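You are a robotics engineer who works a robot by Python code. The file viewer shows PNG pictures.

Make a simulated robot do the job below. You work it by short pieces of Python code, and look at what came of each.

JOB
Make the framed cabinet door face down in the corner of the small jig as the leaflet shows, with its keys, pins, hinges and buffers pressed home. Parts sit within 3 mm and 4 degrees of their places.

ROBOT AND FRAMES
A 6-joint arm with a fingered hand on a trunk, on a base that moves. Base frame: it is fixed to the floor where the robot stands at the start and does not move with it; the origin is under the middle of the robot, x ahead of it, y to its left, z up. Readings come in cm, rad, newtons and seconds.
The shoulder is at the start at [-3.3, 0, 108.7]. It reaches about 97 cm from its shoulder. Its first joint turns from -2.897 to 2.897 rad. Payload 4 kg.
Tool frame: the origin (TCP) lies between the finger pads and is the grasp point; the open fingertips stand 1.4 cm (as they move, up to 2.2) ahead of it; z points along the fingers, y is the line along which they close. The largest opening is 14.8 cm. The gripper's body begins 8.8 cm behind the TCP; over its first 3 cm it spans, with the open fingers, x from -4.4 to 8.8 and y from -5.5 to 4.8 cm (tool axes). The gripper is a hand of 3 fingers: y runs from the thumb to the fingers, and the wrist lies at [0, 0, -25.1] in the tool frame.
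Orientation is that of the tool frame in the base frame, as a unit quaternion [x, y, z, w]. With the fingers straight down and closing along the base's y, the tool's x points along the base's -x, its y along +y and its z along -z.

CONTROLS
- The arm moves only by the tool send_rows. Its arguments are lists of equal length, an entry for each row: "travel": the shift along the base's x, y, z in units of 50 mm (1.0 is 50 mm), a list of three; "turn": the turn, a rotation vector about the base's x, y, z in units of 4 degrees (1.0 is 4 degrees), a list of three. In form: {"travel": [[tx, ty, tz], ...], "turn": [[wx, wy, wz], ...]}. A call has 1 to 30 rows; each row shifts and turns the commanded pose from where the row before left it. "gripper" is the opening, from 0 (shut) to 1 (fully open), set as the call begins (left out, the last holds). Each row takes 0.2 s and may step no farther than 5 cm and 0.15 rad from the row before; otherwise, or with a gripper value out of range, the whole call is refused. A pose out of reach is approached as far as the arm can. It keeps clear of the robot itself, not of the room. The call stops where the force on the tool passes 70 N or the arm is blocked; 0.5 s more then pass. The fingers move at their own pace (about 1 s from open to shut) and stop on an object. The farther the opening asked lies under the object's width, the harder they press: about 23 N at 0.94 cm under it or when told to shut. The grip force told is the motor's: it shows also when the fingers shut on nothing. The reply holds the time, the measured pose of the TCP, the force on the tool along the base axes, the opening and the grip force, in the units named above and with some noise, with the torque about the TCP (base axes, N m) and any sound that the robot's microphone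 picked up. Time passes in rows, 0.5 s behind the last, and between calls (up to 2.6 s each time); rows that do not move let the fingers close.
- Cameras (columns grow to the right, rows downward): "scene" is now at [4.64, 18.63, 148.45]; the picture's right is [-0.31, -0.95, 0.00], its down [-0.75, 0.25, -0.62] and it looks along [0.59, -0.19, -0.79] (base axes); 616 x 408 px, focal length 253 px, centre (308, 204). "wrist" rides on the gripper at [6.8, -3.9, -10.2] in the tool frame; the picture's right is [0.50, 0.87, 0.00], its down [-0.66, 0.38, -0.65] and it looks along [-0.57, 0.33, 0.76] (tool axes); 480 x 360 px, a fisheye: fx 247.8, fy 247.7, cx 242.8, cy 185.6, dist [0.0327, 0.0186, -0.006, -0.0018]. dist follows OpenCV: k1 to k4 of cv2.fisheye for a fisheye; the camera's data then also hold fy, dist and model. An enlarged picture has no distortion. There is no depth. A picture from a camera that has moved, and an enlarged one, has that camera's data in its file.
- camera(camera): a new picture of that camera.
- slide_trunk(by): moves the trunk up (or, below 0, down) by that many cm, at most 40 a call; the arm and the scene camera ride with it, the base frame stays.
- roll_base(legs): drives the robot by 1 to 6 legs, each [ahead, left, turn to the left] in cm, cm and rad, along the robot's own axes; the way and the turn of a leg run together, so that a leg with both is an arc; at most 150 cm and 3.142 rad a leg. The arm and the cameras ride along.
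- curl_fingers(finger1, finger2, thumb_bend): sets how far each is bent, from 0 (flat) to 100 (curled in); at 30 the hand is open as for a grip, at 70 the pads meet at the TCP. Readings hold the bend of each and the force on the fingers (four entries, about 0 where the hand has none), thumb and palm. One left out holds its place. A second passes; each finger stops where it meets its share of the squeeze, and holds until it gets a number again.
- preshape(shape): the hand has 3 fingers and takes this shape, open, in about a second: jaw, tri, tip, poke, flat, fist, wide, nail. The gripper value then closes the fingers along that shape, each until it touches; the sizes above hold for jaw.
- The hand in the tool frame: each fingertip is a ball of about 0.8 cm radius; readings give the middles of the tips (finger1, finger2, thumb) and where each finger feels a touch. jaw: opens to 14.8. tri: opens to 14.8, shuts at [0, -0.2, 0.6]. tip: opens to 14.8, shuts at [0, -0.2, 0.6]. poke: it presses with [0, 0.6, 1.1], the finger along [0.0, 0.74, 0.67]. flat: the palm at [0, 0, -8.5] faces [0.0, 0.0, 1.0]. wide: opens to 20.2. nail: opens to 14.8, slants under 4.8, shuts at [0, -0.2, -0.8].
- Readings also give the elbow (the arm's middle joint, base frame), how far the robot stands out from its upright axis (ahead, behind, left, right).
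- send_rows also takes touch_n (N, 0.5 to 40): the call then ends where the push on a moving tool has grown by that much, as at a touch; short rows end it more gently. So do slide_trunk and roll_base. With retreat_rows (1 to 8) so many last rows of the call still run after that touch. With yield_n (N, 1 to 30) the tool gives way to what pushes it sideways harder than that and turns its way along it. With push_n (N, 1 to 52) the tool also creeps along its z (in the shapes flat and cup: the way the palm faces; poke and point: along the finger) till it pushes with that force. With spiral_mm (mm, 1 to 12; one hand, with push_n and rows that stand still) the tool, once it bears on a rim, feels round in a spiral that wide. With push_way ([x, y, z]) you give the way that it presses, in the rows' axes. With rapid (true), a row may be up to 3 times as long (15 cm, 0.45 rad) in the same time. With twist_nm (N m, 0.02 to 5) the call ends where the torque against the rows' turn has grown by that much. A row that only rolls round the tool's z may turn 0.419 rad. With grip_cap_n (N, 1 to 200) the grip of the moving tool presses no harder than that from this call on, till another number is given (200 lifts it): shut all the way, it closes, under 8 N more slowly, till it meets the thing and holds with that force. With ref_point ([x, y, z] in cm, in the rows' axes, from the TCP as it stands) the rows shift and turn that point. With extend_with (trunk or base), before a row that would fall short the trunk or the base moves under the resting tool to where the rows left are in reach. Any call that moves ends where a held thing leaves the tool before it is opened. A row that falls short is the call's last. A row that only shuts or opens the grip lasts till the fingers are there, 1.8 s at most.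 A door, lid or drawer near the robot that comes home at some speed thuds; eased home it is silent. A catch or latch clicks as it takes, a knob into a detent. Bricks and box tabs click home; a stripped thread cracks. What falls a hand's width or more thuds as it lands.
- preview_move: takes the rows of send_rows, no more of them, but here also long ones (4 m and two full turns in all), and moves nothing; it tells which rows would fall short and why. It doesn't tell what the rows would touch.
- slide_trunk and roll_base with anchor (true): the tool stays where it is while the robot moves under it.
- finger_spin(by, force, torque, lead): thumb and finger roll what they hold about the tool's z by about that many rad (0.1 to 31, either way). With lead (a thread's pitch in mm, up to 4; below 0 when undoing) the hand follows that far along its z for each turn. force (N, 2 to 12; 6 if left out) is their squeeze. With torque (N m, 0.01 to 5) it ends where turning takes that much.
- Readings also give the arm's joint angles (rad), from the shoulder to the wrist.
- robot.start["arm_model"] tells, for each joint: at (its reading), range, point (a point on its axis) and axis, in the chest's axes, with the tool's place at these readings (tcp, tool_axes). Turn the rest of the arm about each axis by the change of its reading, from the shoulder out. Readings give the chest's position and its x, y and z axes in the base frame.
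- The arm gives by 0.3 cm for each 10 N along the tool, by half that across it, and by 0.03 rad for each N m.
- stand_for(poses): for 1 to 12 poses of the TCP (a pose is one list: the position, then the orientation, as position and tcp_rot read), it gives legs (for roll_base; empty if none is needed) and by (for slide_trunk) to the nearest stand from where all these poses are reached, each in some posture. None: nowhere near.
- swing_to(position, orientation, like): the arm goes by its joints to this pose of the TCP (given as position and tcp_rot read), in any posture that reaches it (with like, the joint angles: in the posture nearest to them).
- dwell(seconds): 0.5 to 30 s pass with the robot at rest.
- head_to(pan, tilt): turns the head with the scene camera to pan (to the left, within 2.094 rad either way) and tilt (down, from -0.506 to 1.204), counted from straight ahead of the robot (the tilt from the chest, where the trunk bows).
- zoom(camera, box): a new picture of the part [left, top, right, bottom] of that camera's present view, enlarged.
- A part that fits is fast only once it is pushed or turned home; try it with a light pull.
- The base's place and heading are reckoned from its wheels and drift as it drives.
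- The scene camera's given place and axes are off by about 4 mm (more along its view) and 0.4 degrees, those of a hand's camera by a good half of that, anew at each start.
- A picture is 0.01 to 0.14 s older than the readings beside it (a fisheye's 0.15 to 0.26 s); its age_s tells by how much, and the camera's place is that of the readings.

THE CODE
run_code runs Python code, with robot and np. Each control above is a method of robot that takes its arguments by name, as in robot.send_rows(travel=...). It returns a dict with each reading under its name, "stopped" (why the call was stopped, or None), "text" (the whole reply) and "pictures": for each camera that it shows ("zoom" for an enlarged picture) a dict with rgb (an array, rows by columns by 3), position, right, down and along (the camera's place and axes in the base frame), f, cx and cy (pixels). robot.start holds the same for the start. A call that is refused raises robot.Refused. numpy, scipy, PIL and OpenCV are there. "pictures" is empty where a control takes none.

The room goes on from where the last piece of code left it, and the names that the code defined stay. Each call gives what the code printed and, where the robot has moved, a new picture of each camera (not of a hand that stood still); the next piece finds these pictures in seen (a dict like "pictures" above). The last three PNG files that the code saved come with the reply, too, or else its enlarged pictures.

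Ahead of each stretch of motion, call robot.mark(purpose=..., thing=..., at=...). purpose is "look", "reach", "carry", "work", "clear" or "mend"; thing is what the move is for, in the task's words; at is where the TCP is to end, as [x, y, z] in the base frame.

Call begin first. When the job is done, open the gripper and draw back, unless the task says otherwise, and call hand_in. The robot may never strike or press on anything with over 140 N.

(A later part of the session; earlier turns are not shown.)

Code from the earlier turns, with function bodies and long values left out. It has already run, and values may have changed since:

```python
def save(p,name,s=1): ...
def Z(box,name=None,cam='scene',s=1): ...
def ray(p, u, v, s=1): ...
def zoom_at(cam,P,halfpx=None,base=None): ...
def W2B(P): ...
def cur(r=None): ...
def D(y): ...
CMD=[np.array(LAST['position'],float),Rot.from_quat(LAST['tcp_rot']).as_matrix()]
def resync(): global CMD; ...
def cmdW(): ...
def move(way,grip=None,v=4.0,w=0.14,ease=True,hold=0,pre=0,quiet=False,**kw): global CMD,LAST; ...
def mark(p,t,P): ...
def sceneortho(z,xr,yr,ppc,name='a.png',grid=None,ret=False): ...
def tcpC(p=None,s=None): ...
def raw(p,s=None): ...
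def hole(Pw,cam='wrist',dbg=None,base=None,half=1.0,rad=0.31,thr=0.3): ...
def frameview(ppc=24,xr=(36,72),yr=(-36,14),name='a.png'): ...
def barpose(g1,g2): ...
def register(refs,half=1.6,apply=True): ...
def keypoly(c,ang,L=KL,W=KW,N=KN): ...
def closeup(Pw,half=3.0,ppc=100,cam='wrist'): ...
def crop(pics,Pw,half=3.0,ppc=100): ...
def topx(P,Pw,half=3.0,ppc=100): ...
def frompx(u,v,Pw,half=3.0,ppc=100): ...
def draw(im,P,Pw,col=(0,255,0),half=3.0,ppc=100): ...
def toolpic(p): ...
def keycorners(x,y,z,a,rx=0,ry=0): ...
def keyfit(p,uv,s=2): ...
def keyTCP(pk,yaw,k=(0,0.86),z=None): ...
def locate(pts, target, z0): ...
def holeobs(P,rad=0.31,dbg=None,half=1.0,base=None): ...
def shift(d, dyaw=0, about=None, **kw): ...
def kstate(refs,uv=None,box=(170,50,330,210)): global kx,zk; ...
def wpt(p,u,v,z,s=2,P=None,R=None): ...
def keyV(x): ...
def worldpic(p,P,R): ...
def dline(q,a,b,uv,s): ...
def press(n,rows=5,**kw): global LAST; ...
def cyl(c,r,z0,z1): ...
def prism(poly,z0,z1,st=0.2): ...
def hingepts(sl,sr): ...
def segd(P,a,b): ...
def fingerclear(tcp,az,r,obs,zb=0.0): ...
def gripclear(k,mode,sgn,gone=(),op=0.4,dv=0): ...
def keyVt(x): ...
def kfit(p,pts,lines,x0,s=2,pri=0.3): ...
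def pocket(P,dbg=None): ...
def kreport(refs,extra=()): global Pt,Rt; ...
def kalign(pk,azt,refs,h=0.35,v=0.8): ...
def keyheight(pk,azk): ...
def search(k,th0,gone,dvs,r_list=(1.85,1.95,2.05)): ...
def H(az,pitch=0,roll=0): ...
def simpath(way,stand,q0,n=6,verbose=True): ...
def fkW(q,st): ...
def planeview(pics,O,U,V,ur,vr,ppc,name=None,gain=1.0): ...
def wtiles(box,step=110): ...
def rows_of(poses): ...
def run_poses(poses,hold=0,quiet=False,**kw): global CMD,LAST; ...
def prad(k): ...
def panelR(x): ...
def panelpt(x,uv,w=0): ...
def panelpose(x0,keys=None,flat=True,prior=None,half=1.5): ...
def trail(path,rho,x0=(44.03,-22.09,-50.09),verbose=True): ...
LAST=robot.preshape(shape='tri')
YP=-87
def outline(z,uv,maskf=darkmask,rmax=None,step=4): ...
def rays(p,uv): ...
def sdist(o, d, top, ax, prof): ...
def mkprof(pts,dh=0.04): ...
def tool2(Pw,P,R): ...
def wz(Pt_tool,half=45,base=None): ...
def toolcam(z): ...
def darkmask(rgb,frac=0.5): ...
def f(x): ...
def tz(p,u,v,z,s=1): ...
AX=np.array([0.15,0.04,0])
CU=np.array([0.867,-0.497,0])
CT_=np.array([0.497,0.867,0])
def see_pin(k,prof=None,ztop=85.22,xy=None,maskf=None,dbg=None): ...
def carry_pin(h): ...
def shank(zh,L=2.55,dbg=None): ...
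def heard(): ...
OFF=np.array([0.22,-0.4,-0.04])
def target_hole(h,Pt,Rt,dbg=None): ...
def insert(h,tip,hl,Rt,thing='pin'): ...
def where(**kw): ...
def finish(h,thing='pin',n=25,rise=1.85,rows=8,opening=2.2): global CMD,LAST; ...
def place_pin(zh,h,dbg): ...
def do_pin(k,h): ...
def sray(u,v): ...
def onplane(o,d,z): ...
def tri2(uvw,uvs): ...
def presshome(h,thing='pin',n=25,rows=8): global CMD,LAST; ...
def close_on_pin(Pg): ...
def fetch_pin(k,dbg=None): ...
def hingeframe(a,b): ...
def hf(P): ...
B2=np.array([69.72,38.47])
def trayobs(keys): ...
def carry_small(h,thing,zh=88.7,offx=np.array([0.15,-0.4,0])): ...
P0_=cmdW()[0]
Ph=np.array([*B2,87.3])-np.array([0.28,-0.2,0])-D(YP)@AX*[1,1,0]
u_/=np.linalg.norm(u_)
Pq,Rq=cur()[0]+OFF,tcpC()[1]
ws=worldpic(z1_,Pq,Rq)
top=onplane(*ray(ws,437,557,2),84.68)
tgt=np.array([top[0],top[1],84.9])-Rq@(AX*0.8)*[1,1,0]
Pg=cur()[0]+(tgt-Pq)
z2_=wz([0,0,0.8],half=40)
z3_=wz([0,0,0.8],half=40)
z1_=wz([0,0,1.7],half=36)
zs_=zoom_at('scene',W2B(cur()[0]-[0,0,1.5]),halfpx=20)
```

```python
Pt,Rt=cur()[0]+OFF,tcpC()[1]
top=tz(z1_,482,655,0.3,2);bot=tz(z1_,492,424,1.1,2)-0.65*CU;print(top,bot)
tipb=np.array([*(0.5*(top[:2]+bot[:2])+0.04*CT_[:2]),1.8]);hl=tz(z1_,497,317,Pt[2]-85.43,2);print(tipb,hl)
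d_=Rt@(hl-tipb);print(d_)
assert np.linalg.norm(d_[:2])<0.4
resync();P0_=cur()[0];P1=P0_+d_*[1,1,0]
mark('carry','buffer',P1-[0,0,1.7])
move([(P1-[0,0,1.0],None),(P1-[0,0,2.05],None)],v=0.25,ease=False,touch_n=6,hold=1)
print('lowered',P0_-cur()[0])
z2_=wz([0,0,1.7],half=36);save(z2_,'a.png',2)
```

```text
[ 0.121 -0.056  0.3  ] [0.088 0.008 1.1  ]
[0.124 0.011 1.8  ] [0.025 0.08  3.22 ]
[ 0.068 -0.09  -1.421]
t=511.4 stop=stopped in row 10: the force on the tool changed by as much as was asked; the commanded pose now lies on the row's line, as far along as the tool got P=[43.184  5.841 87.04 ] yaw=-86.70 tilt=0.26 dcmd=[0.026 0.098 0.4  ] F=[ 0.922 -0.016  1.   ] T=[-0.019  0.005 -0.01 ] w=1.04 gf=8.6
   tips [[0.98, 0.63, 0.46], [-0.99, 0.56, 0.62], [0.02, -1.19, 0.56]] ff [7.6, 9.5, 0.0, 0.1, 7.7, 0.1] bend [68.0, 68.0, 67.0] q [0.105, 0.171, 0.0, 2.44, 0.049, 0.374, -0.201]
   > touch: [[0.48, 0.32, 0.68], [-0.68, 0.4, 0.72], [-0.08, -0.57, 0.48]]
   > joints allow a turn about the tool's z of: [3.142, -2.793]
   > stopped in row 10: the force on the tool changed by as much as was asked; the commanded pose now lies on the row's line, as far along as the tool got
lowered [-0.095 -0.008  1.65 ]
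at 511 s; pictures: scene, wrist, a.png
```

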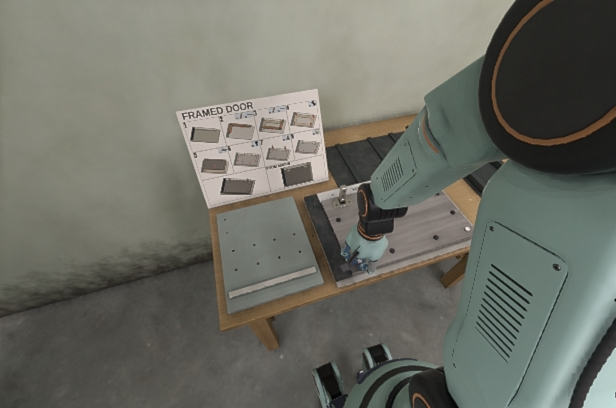

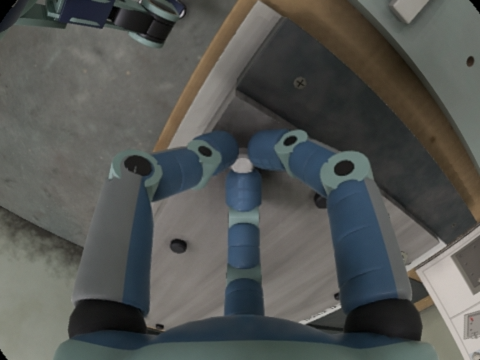

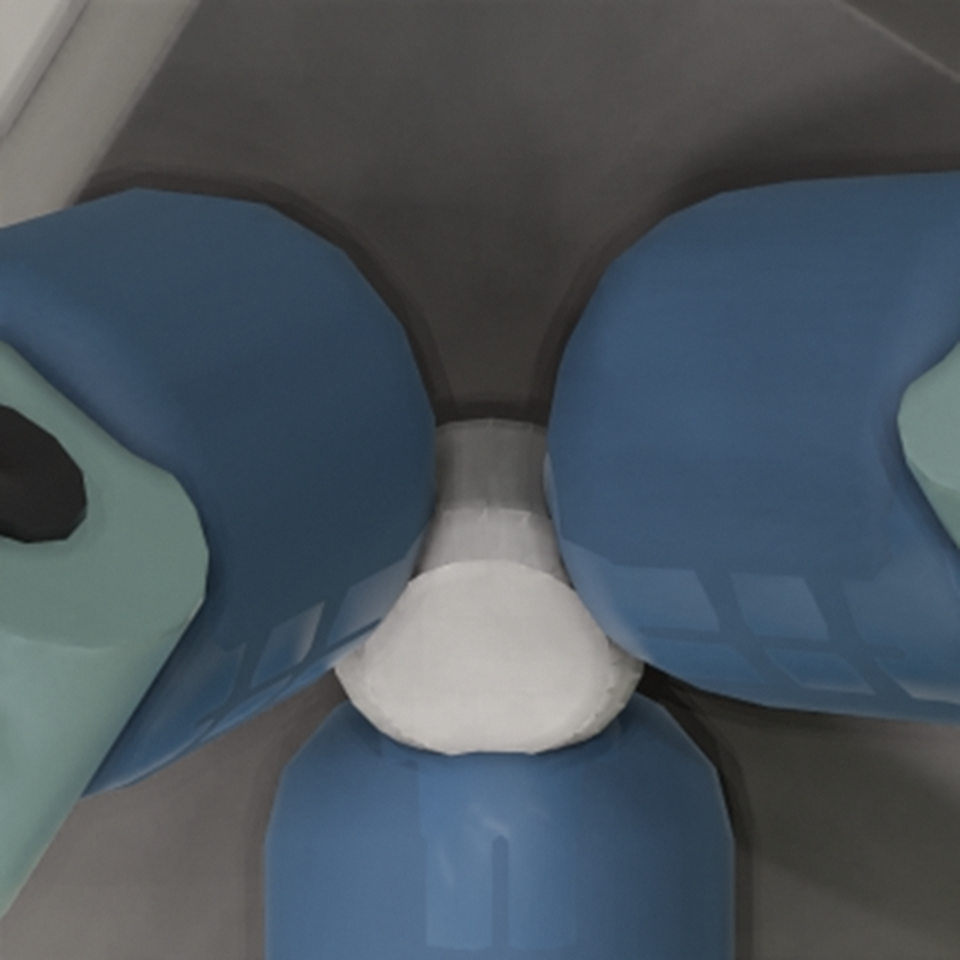

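```python
resync();P0_=cur()[0]
mark('reach','buffer',P0_+[0,0,1.6])
move([(P0_+[0,0,0.08],None)],grip=2.3/14.8,hold=4,quiet=True)
move([(P0_+[0,0,1.65],None)],v=1.0,hold=1)
z2_=wz([0,0,2.2],half=36);save(z2_,'a.png',2)
```

```text
t=514.2 stop=None P=[43.207  5.681 88.61 ] yaw=-86.70 tilt=0.26 dcmd=[ 0.023 -0.16  -0.08 ] F=[ 0.311  0.439 -0.5  ] T=[-0.044  0.031 -0.02 ] w=2.46 gf=0.0
   tips [[1.72, 0.97, 0.6], [-1.69, 0.95, 0.63], [0.06, -1.83, 0.58]] ff [0.0, 0.1, 0.0, 0.1, 0.1, 0.1] bend [64.0, 64.0, 63.0] q [0.106, 0.124, 0.0, 2.433, 0.045, 0.429, -0.197]
   > joints allow a turn about the tool's z of: [3.142, -2.793]
at 514 s; pictures: scene, wrist, a.png
```

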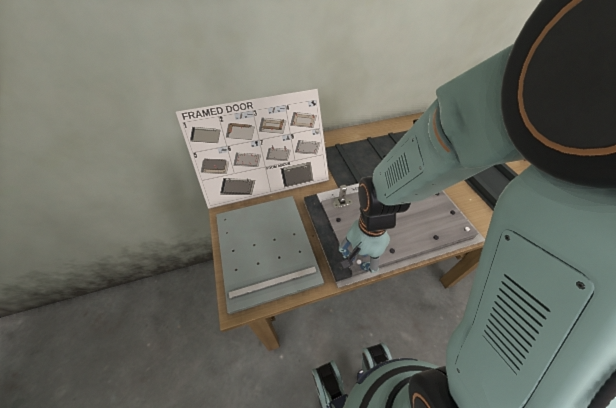

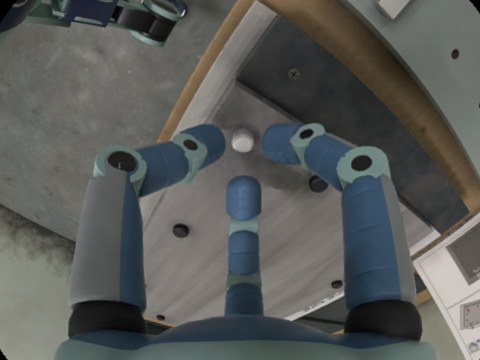

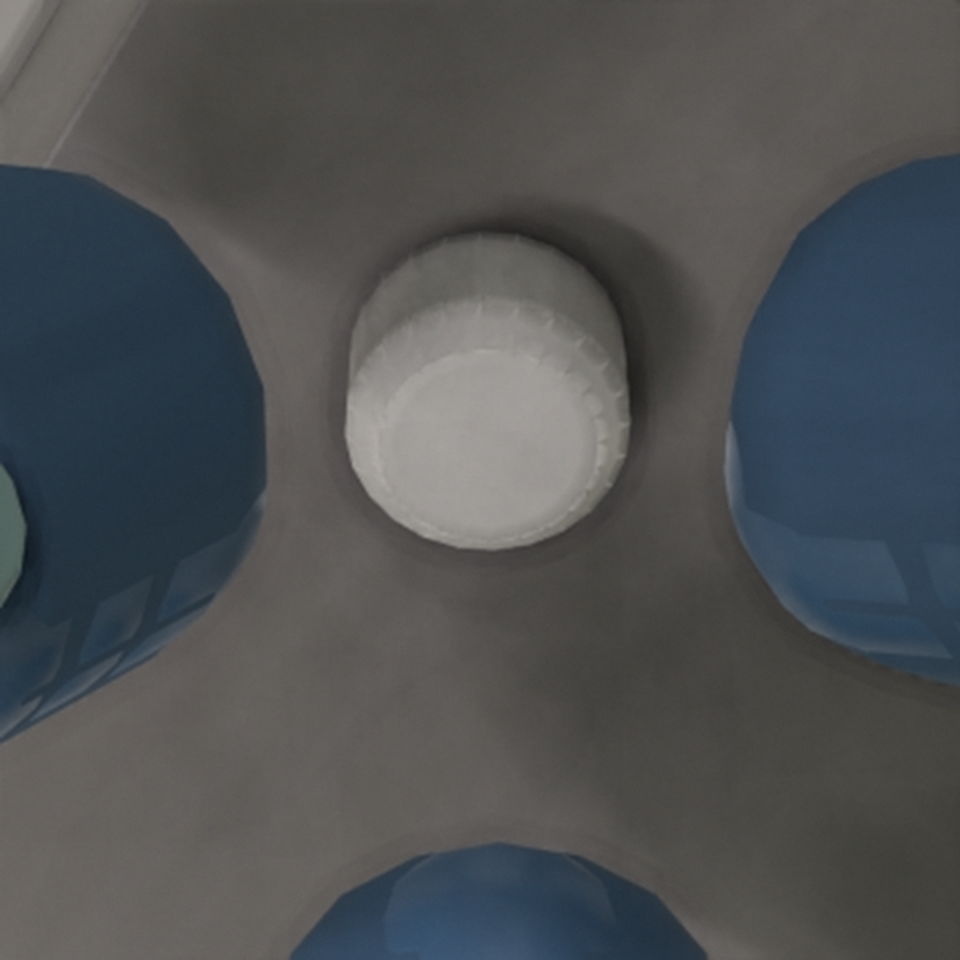

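```python
hd=tz(z2_,490,445,2.2,2);d_=tcpC()[1]@(hd-AX)*[1,1,0];print(hd,d_)
mark('work','buffer',cur()[0]-[0,0,0.8])
resync();move([(cmdW()[0]+d_*0.8,None)],grip=0.0,grip_cap_n=12,hold=3,quiet=True)
assert LAST['grip_width']<0.5
presshome('pBb','buffer',n=22,rows=7)
assert heard()
P0_=cmdW()[0];Pe=np.array([33,-32,104.])
mark('clear','door',Pe)
move([(P0_+[0,0,4],None)],v=2.5,quiet=True)
move([(P0_+[0,-6,12],None),(Pe,D(YP))],grip=0.8,v=4.5,hold=2)
Z([295,155,495,295],'a.png',s=2)
sceneortho(85.43,(36,74),(-37,15),24,'b.png',grid=None)
```

```text
[ 0.241 -0.085  2.2  ] [-0.137  0.093 -0.   ]
  pressed pBb F 20.6 z 87.70 ['heard: snap'] None
t=521.2 stop=None P=[ 32.707 -31.874 104.29 ] yaw=-86.70 tilt=0.47 dcmd=[-0.293  0.126  0.29 ] F=[ 0.117  0.486 -0.3  ] T=[-0.026 -0.024  0.01 ] w=11.68 gf=0.1
   tips [[5.75, 3.34, 0.59], [-5.79, 3.37, 0.59], [0.0, -6.65, 0.54]] ff [0.0, 0.1, 0.0, 0.0, 0.0, 0.0] bend [38.0, 38.0, 39.0] q [1.168, 0.216, 0.0, 1.82, 0.166, 1.052, -1.299]
   > mean force: [-0.48, -0.31, -0.11]
   > joints allow a turn about the tool's z of: [4.189, -1.571]
at 521 s; pictures: scene, wrist, a.png, b.png
```

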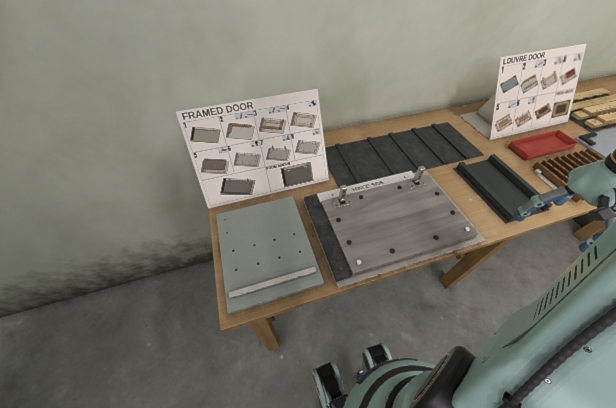

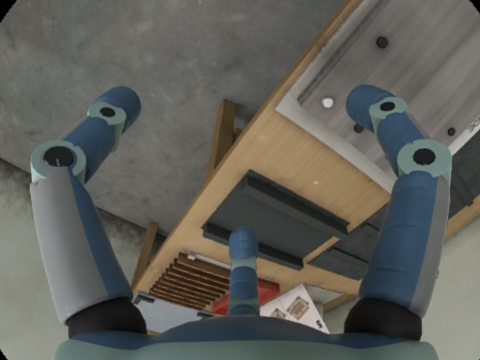

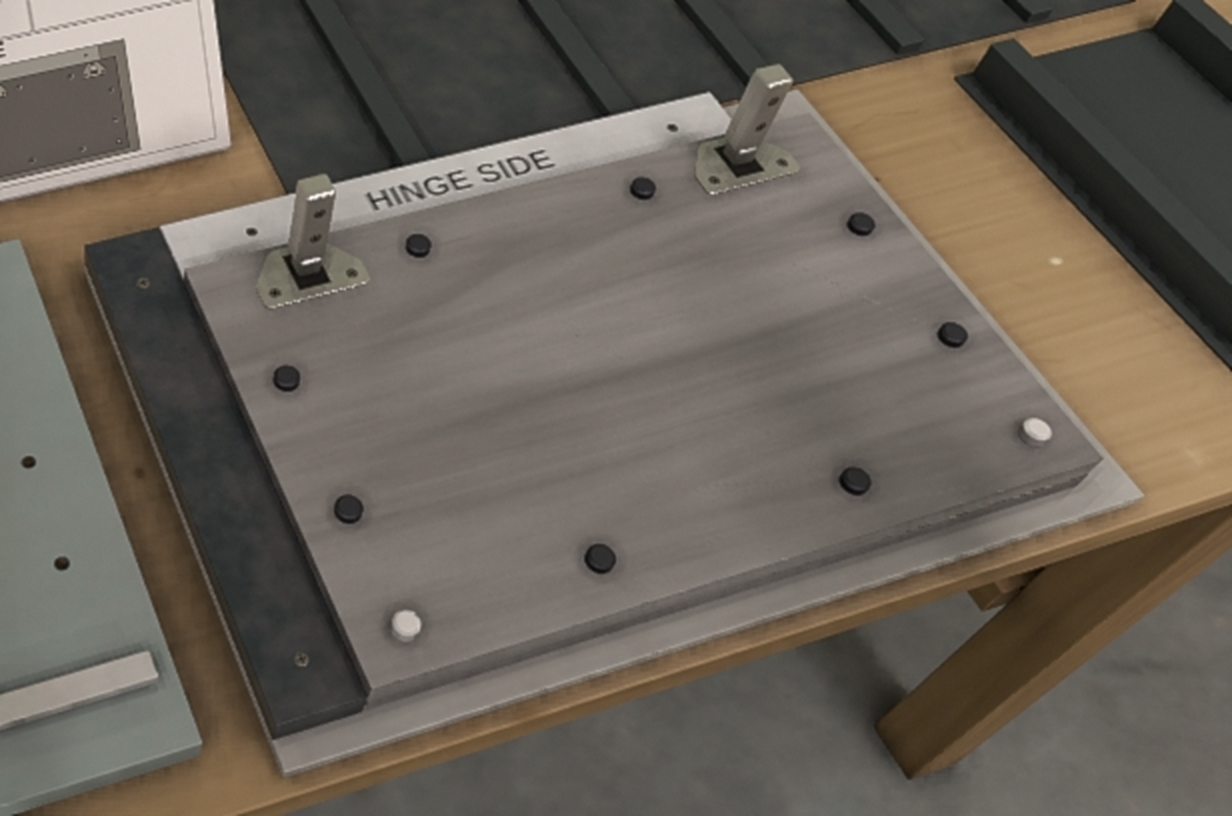

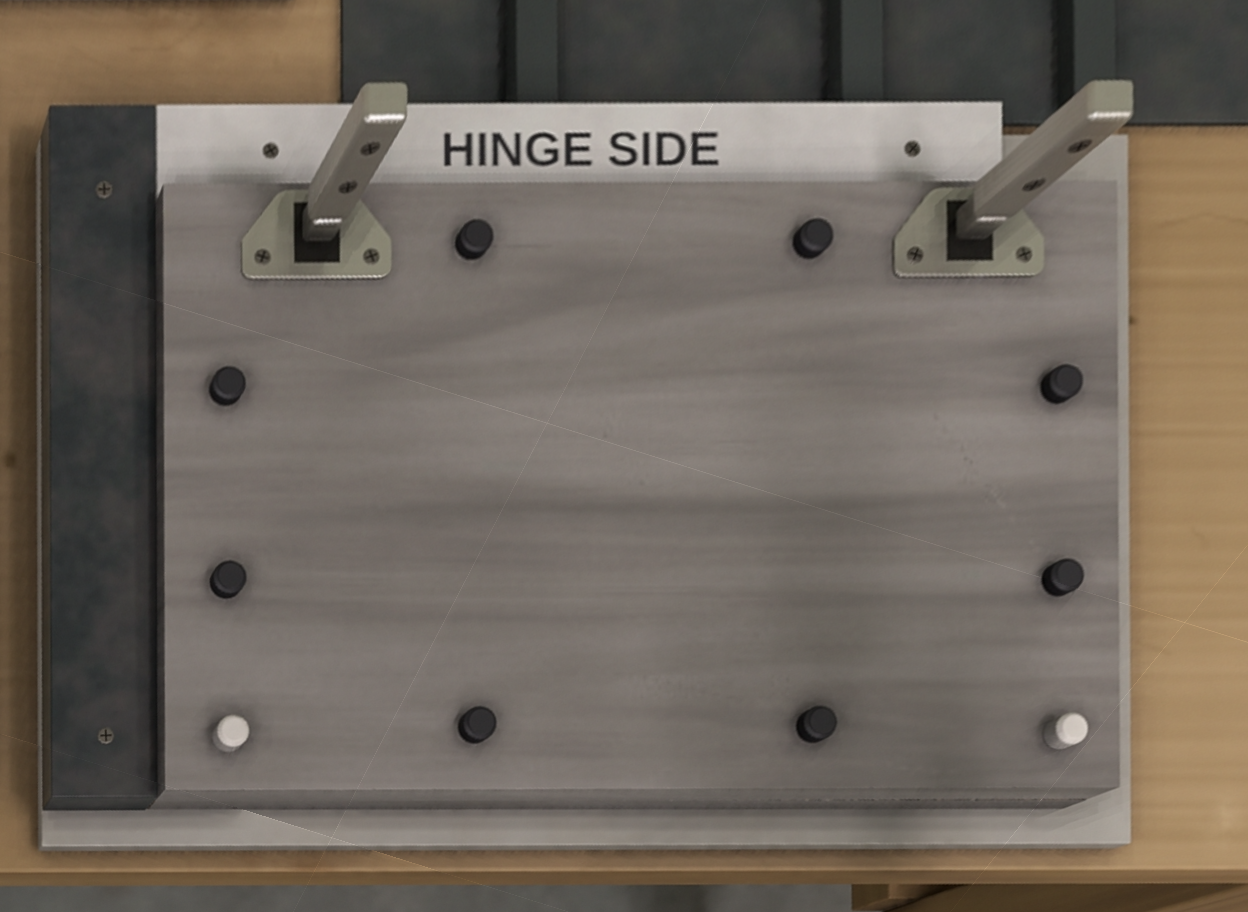

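```python
from PIL import Image
r = robot.camera(camera="scene")
p = r["pictures"]["scene"]
Image.fromarray(np.asarray(p["rgb"]).astype(np.uint8)).resize((1232,816), Image.LANCZOS).save("/tmp/final_scene.png")
print(r["text"])
```

```text
taken
at 521 s; pictures: final_scene.png
```

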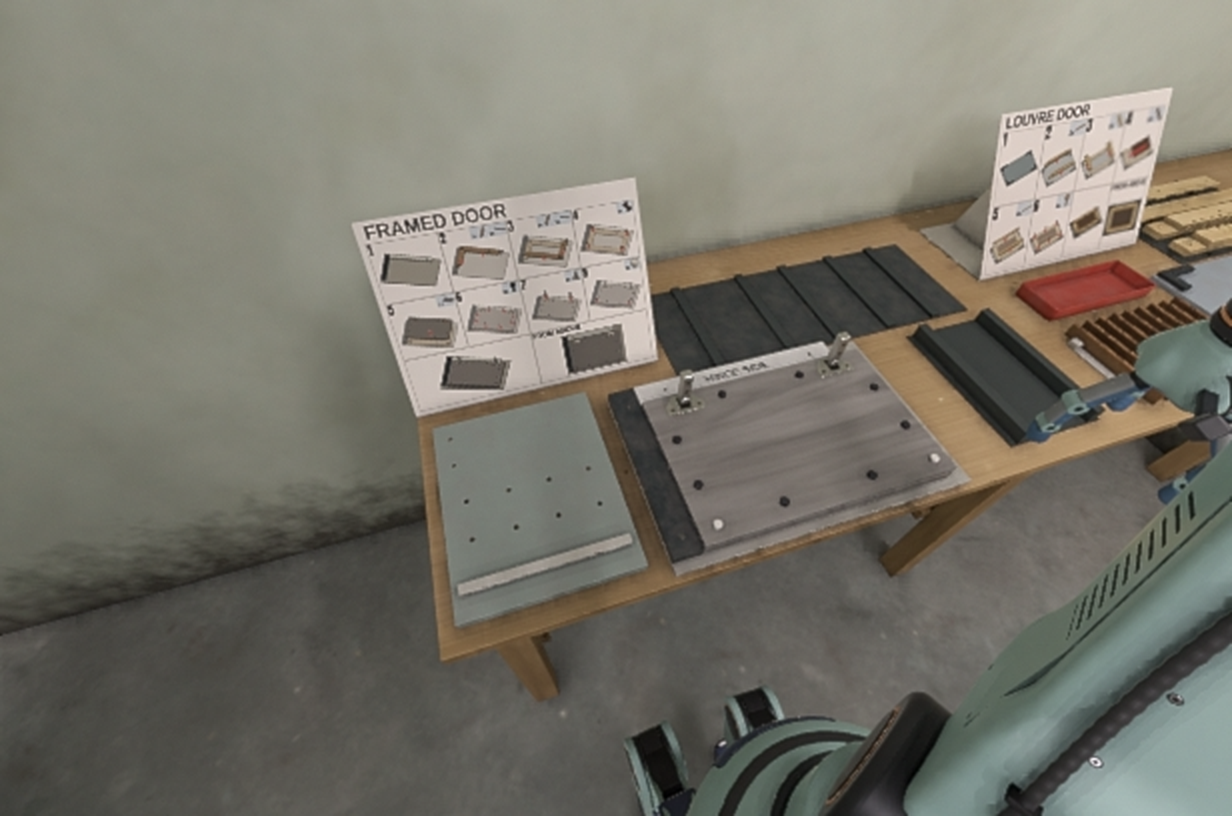

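Request:
hand_in()

```text
Handed in.
```

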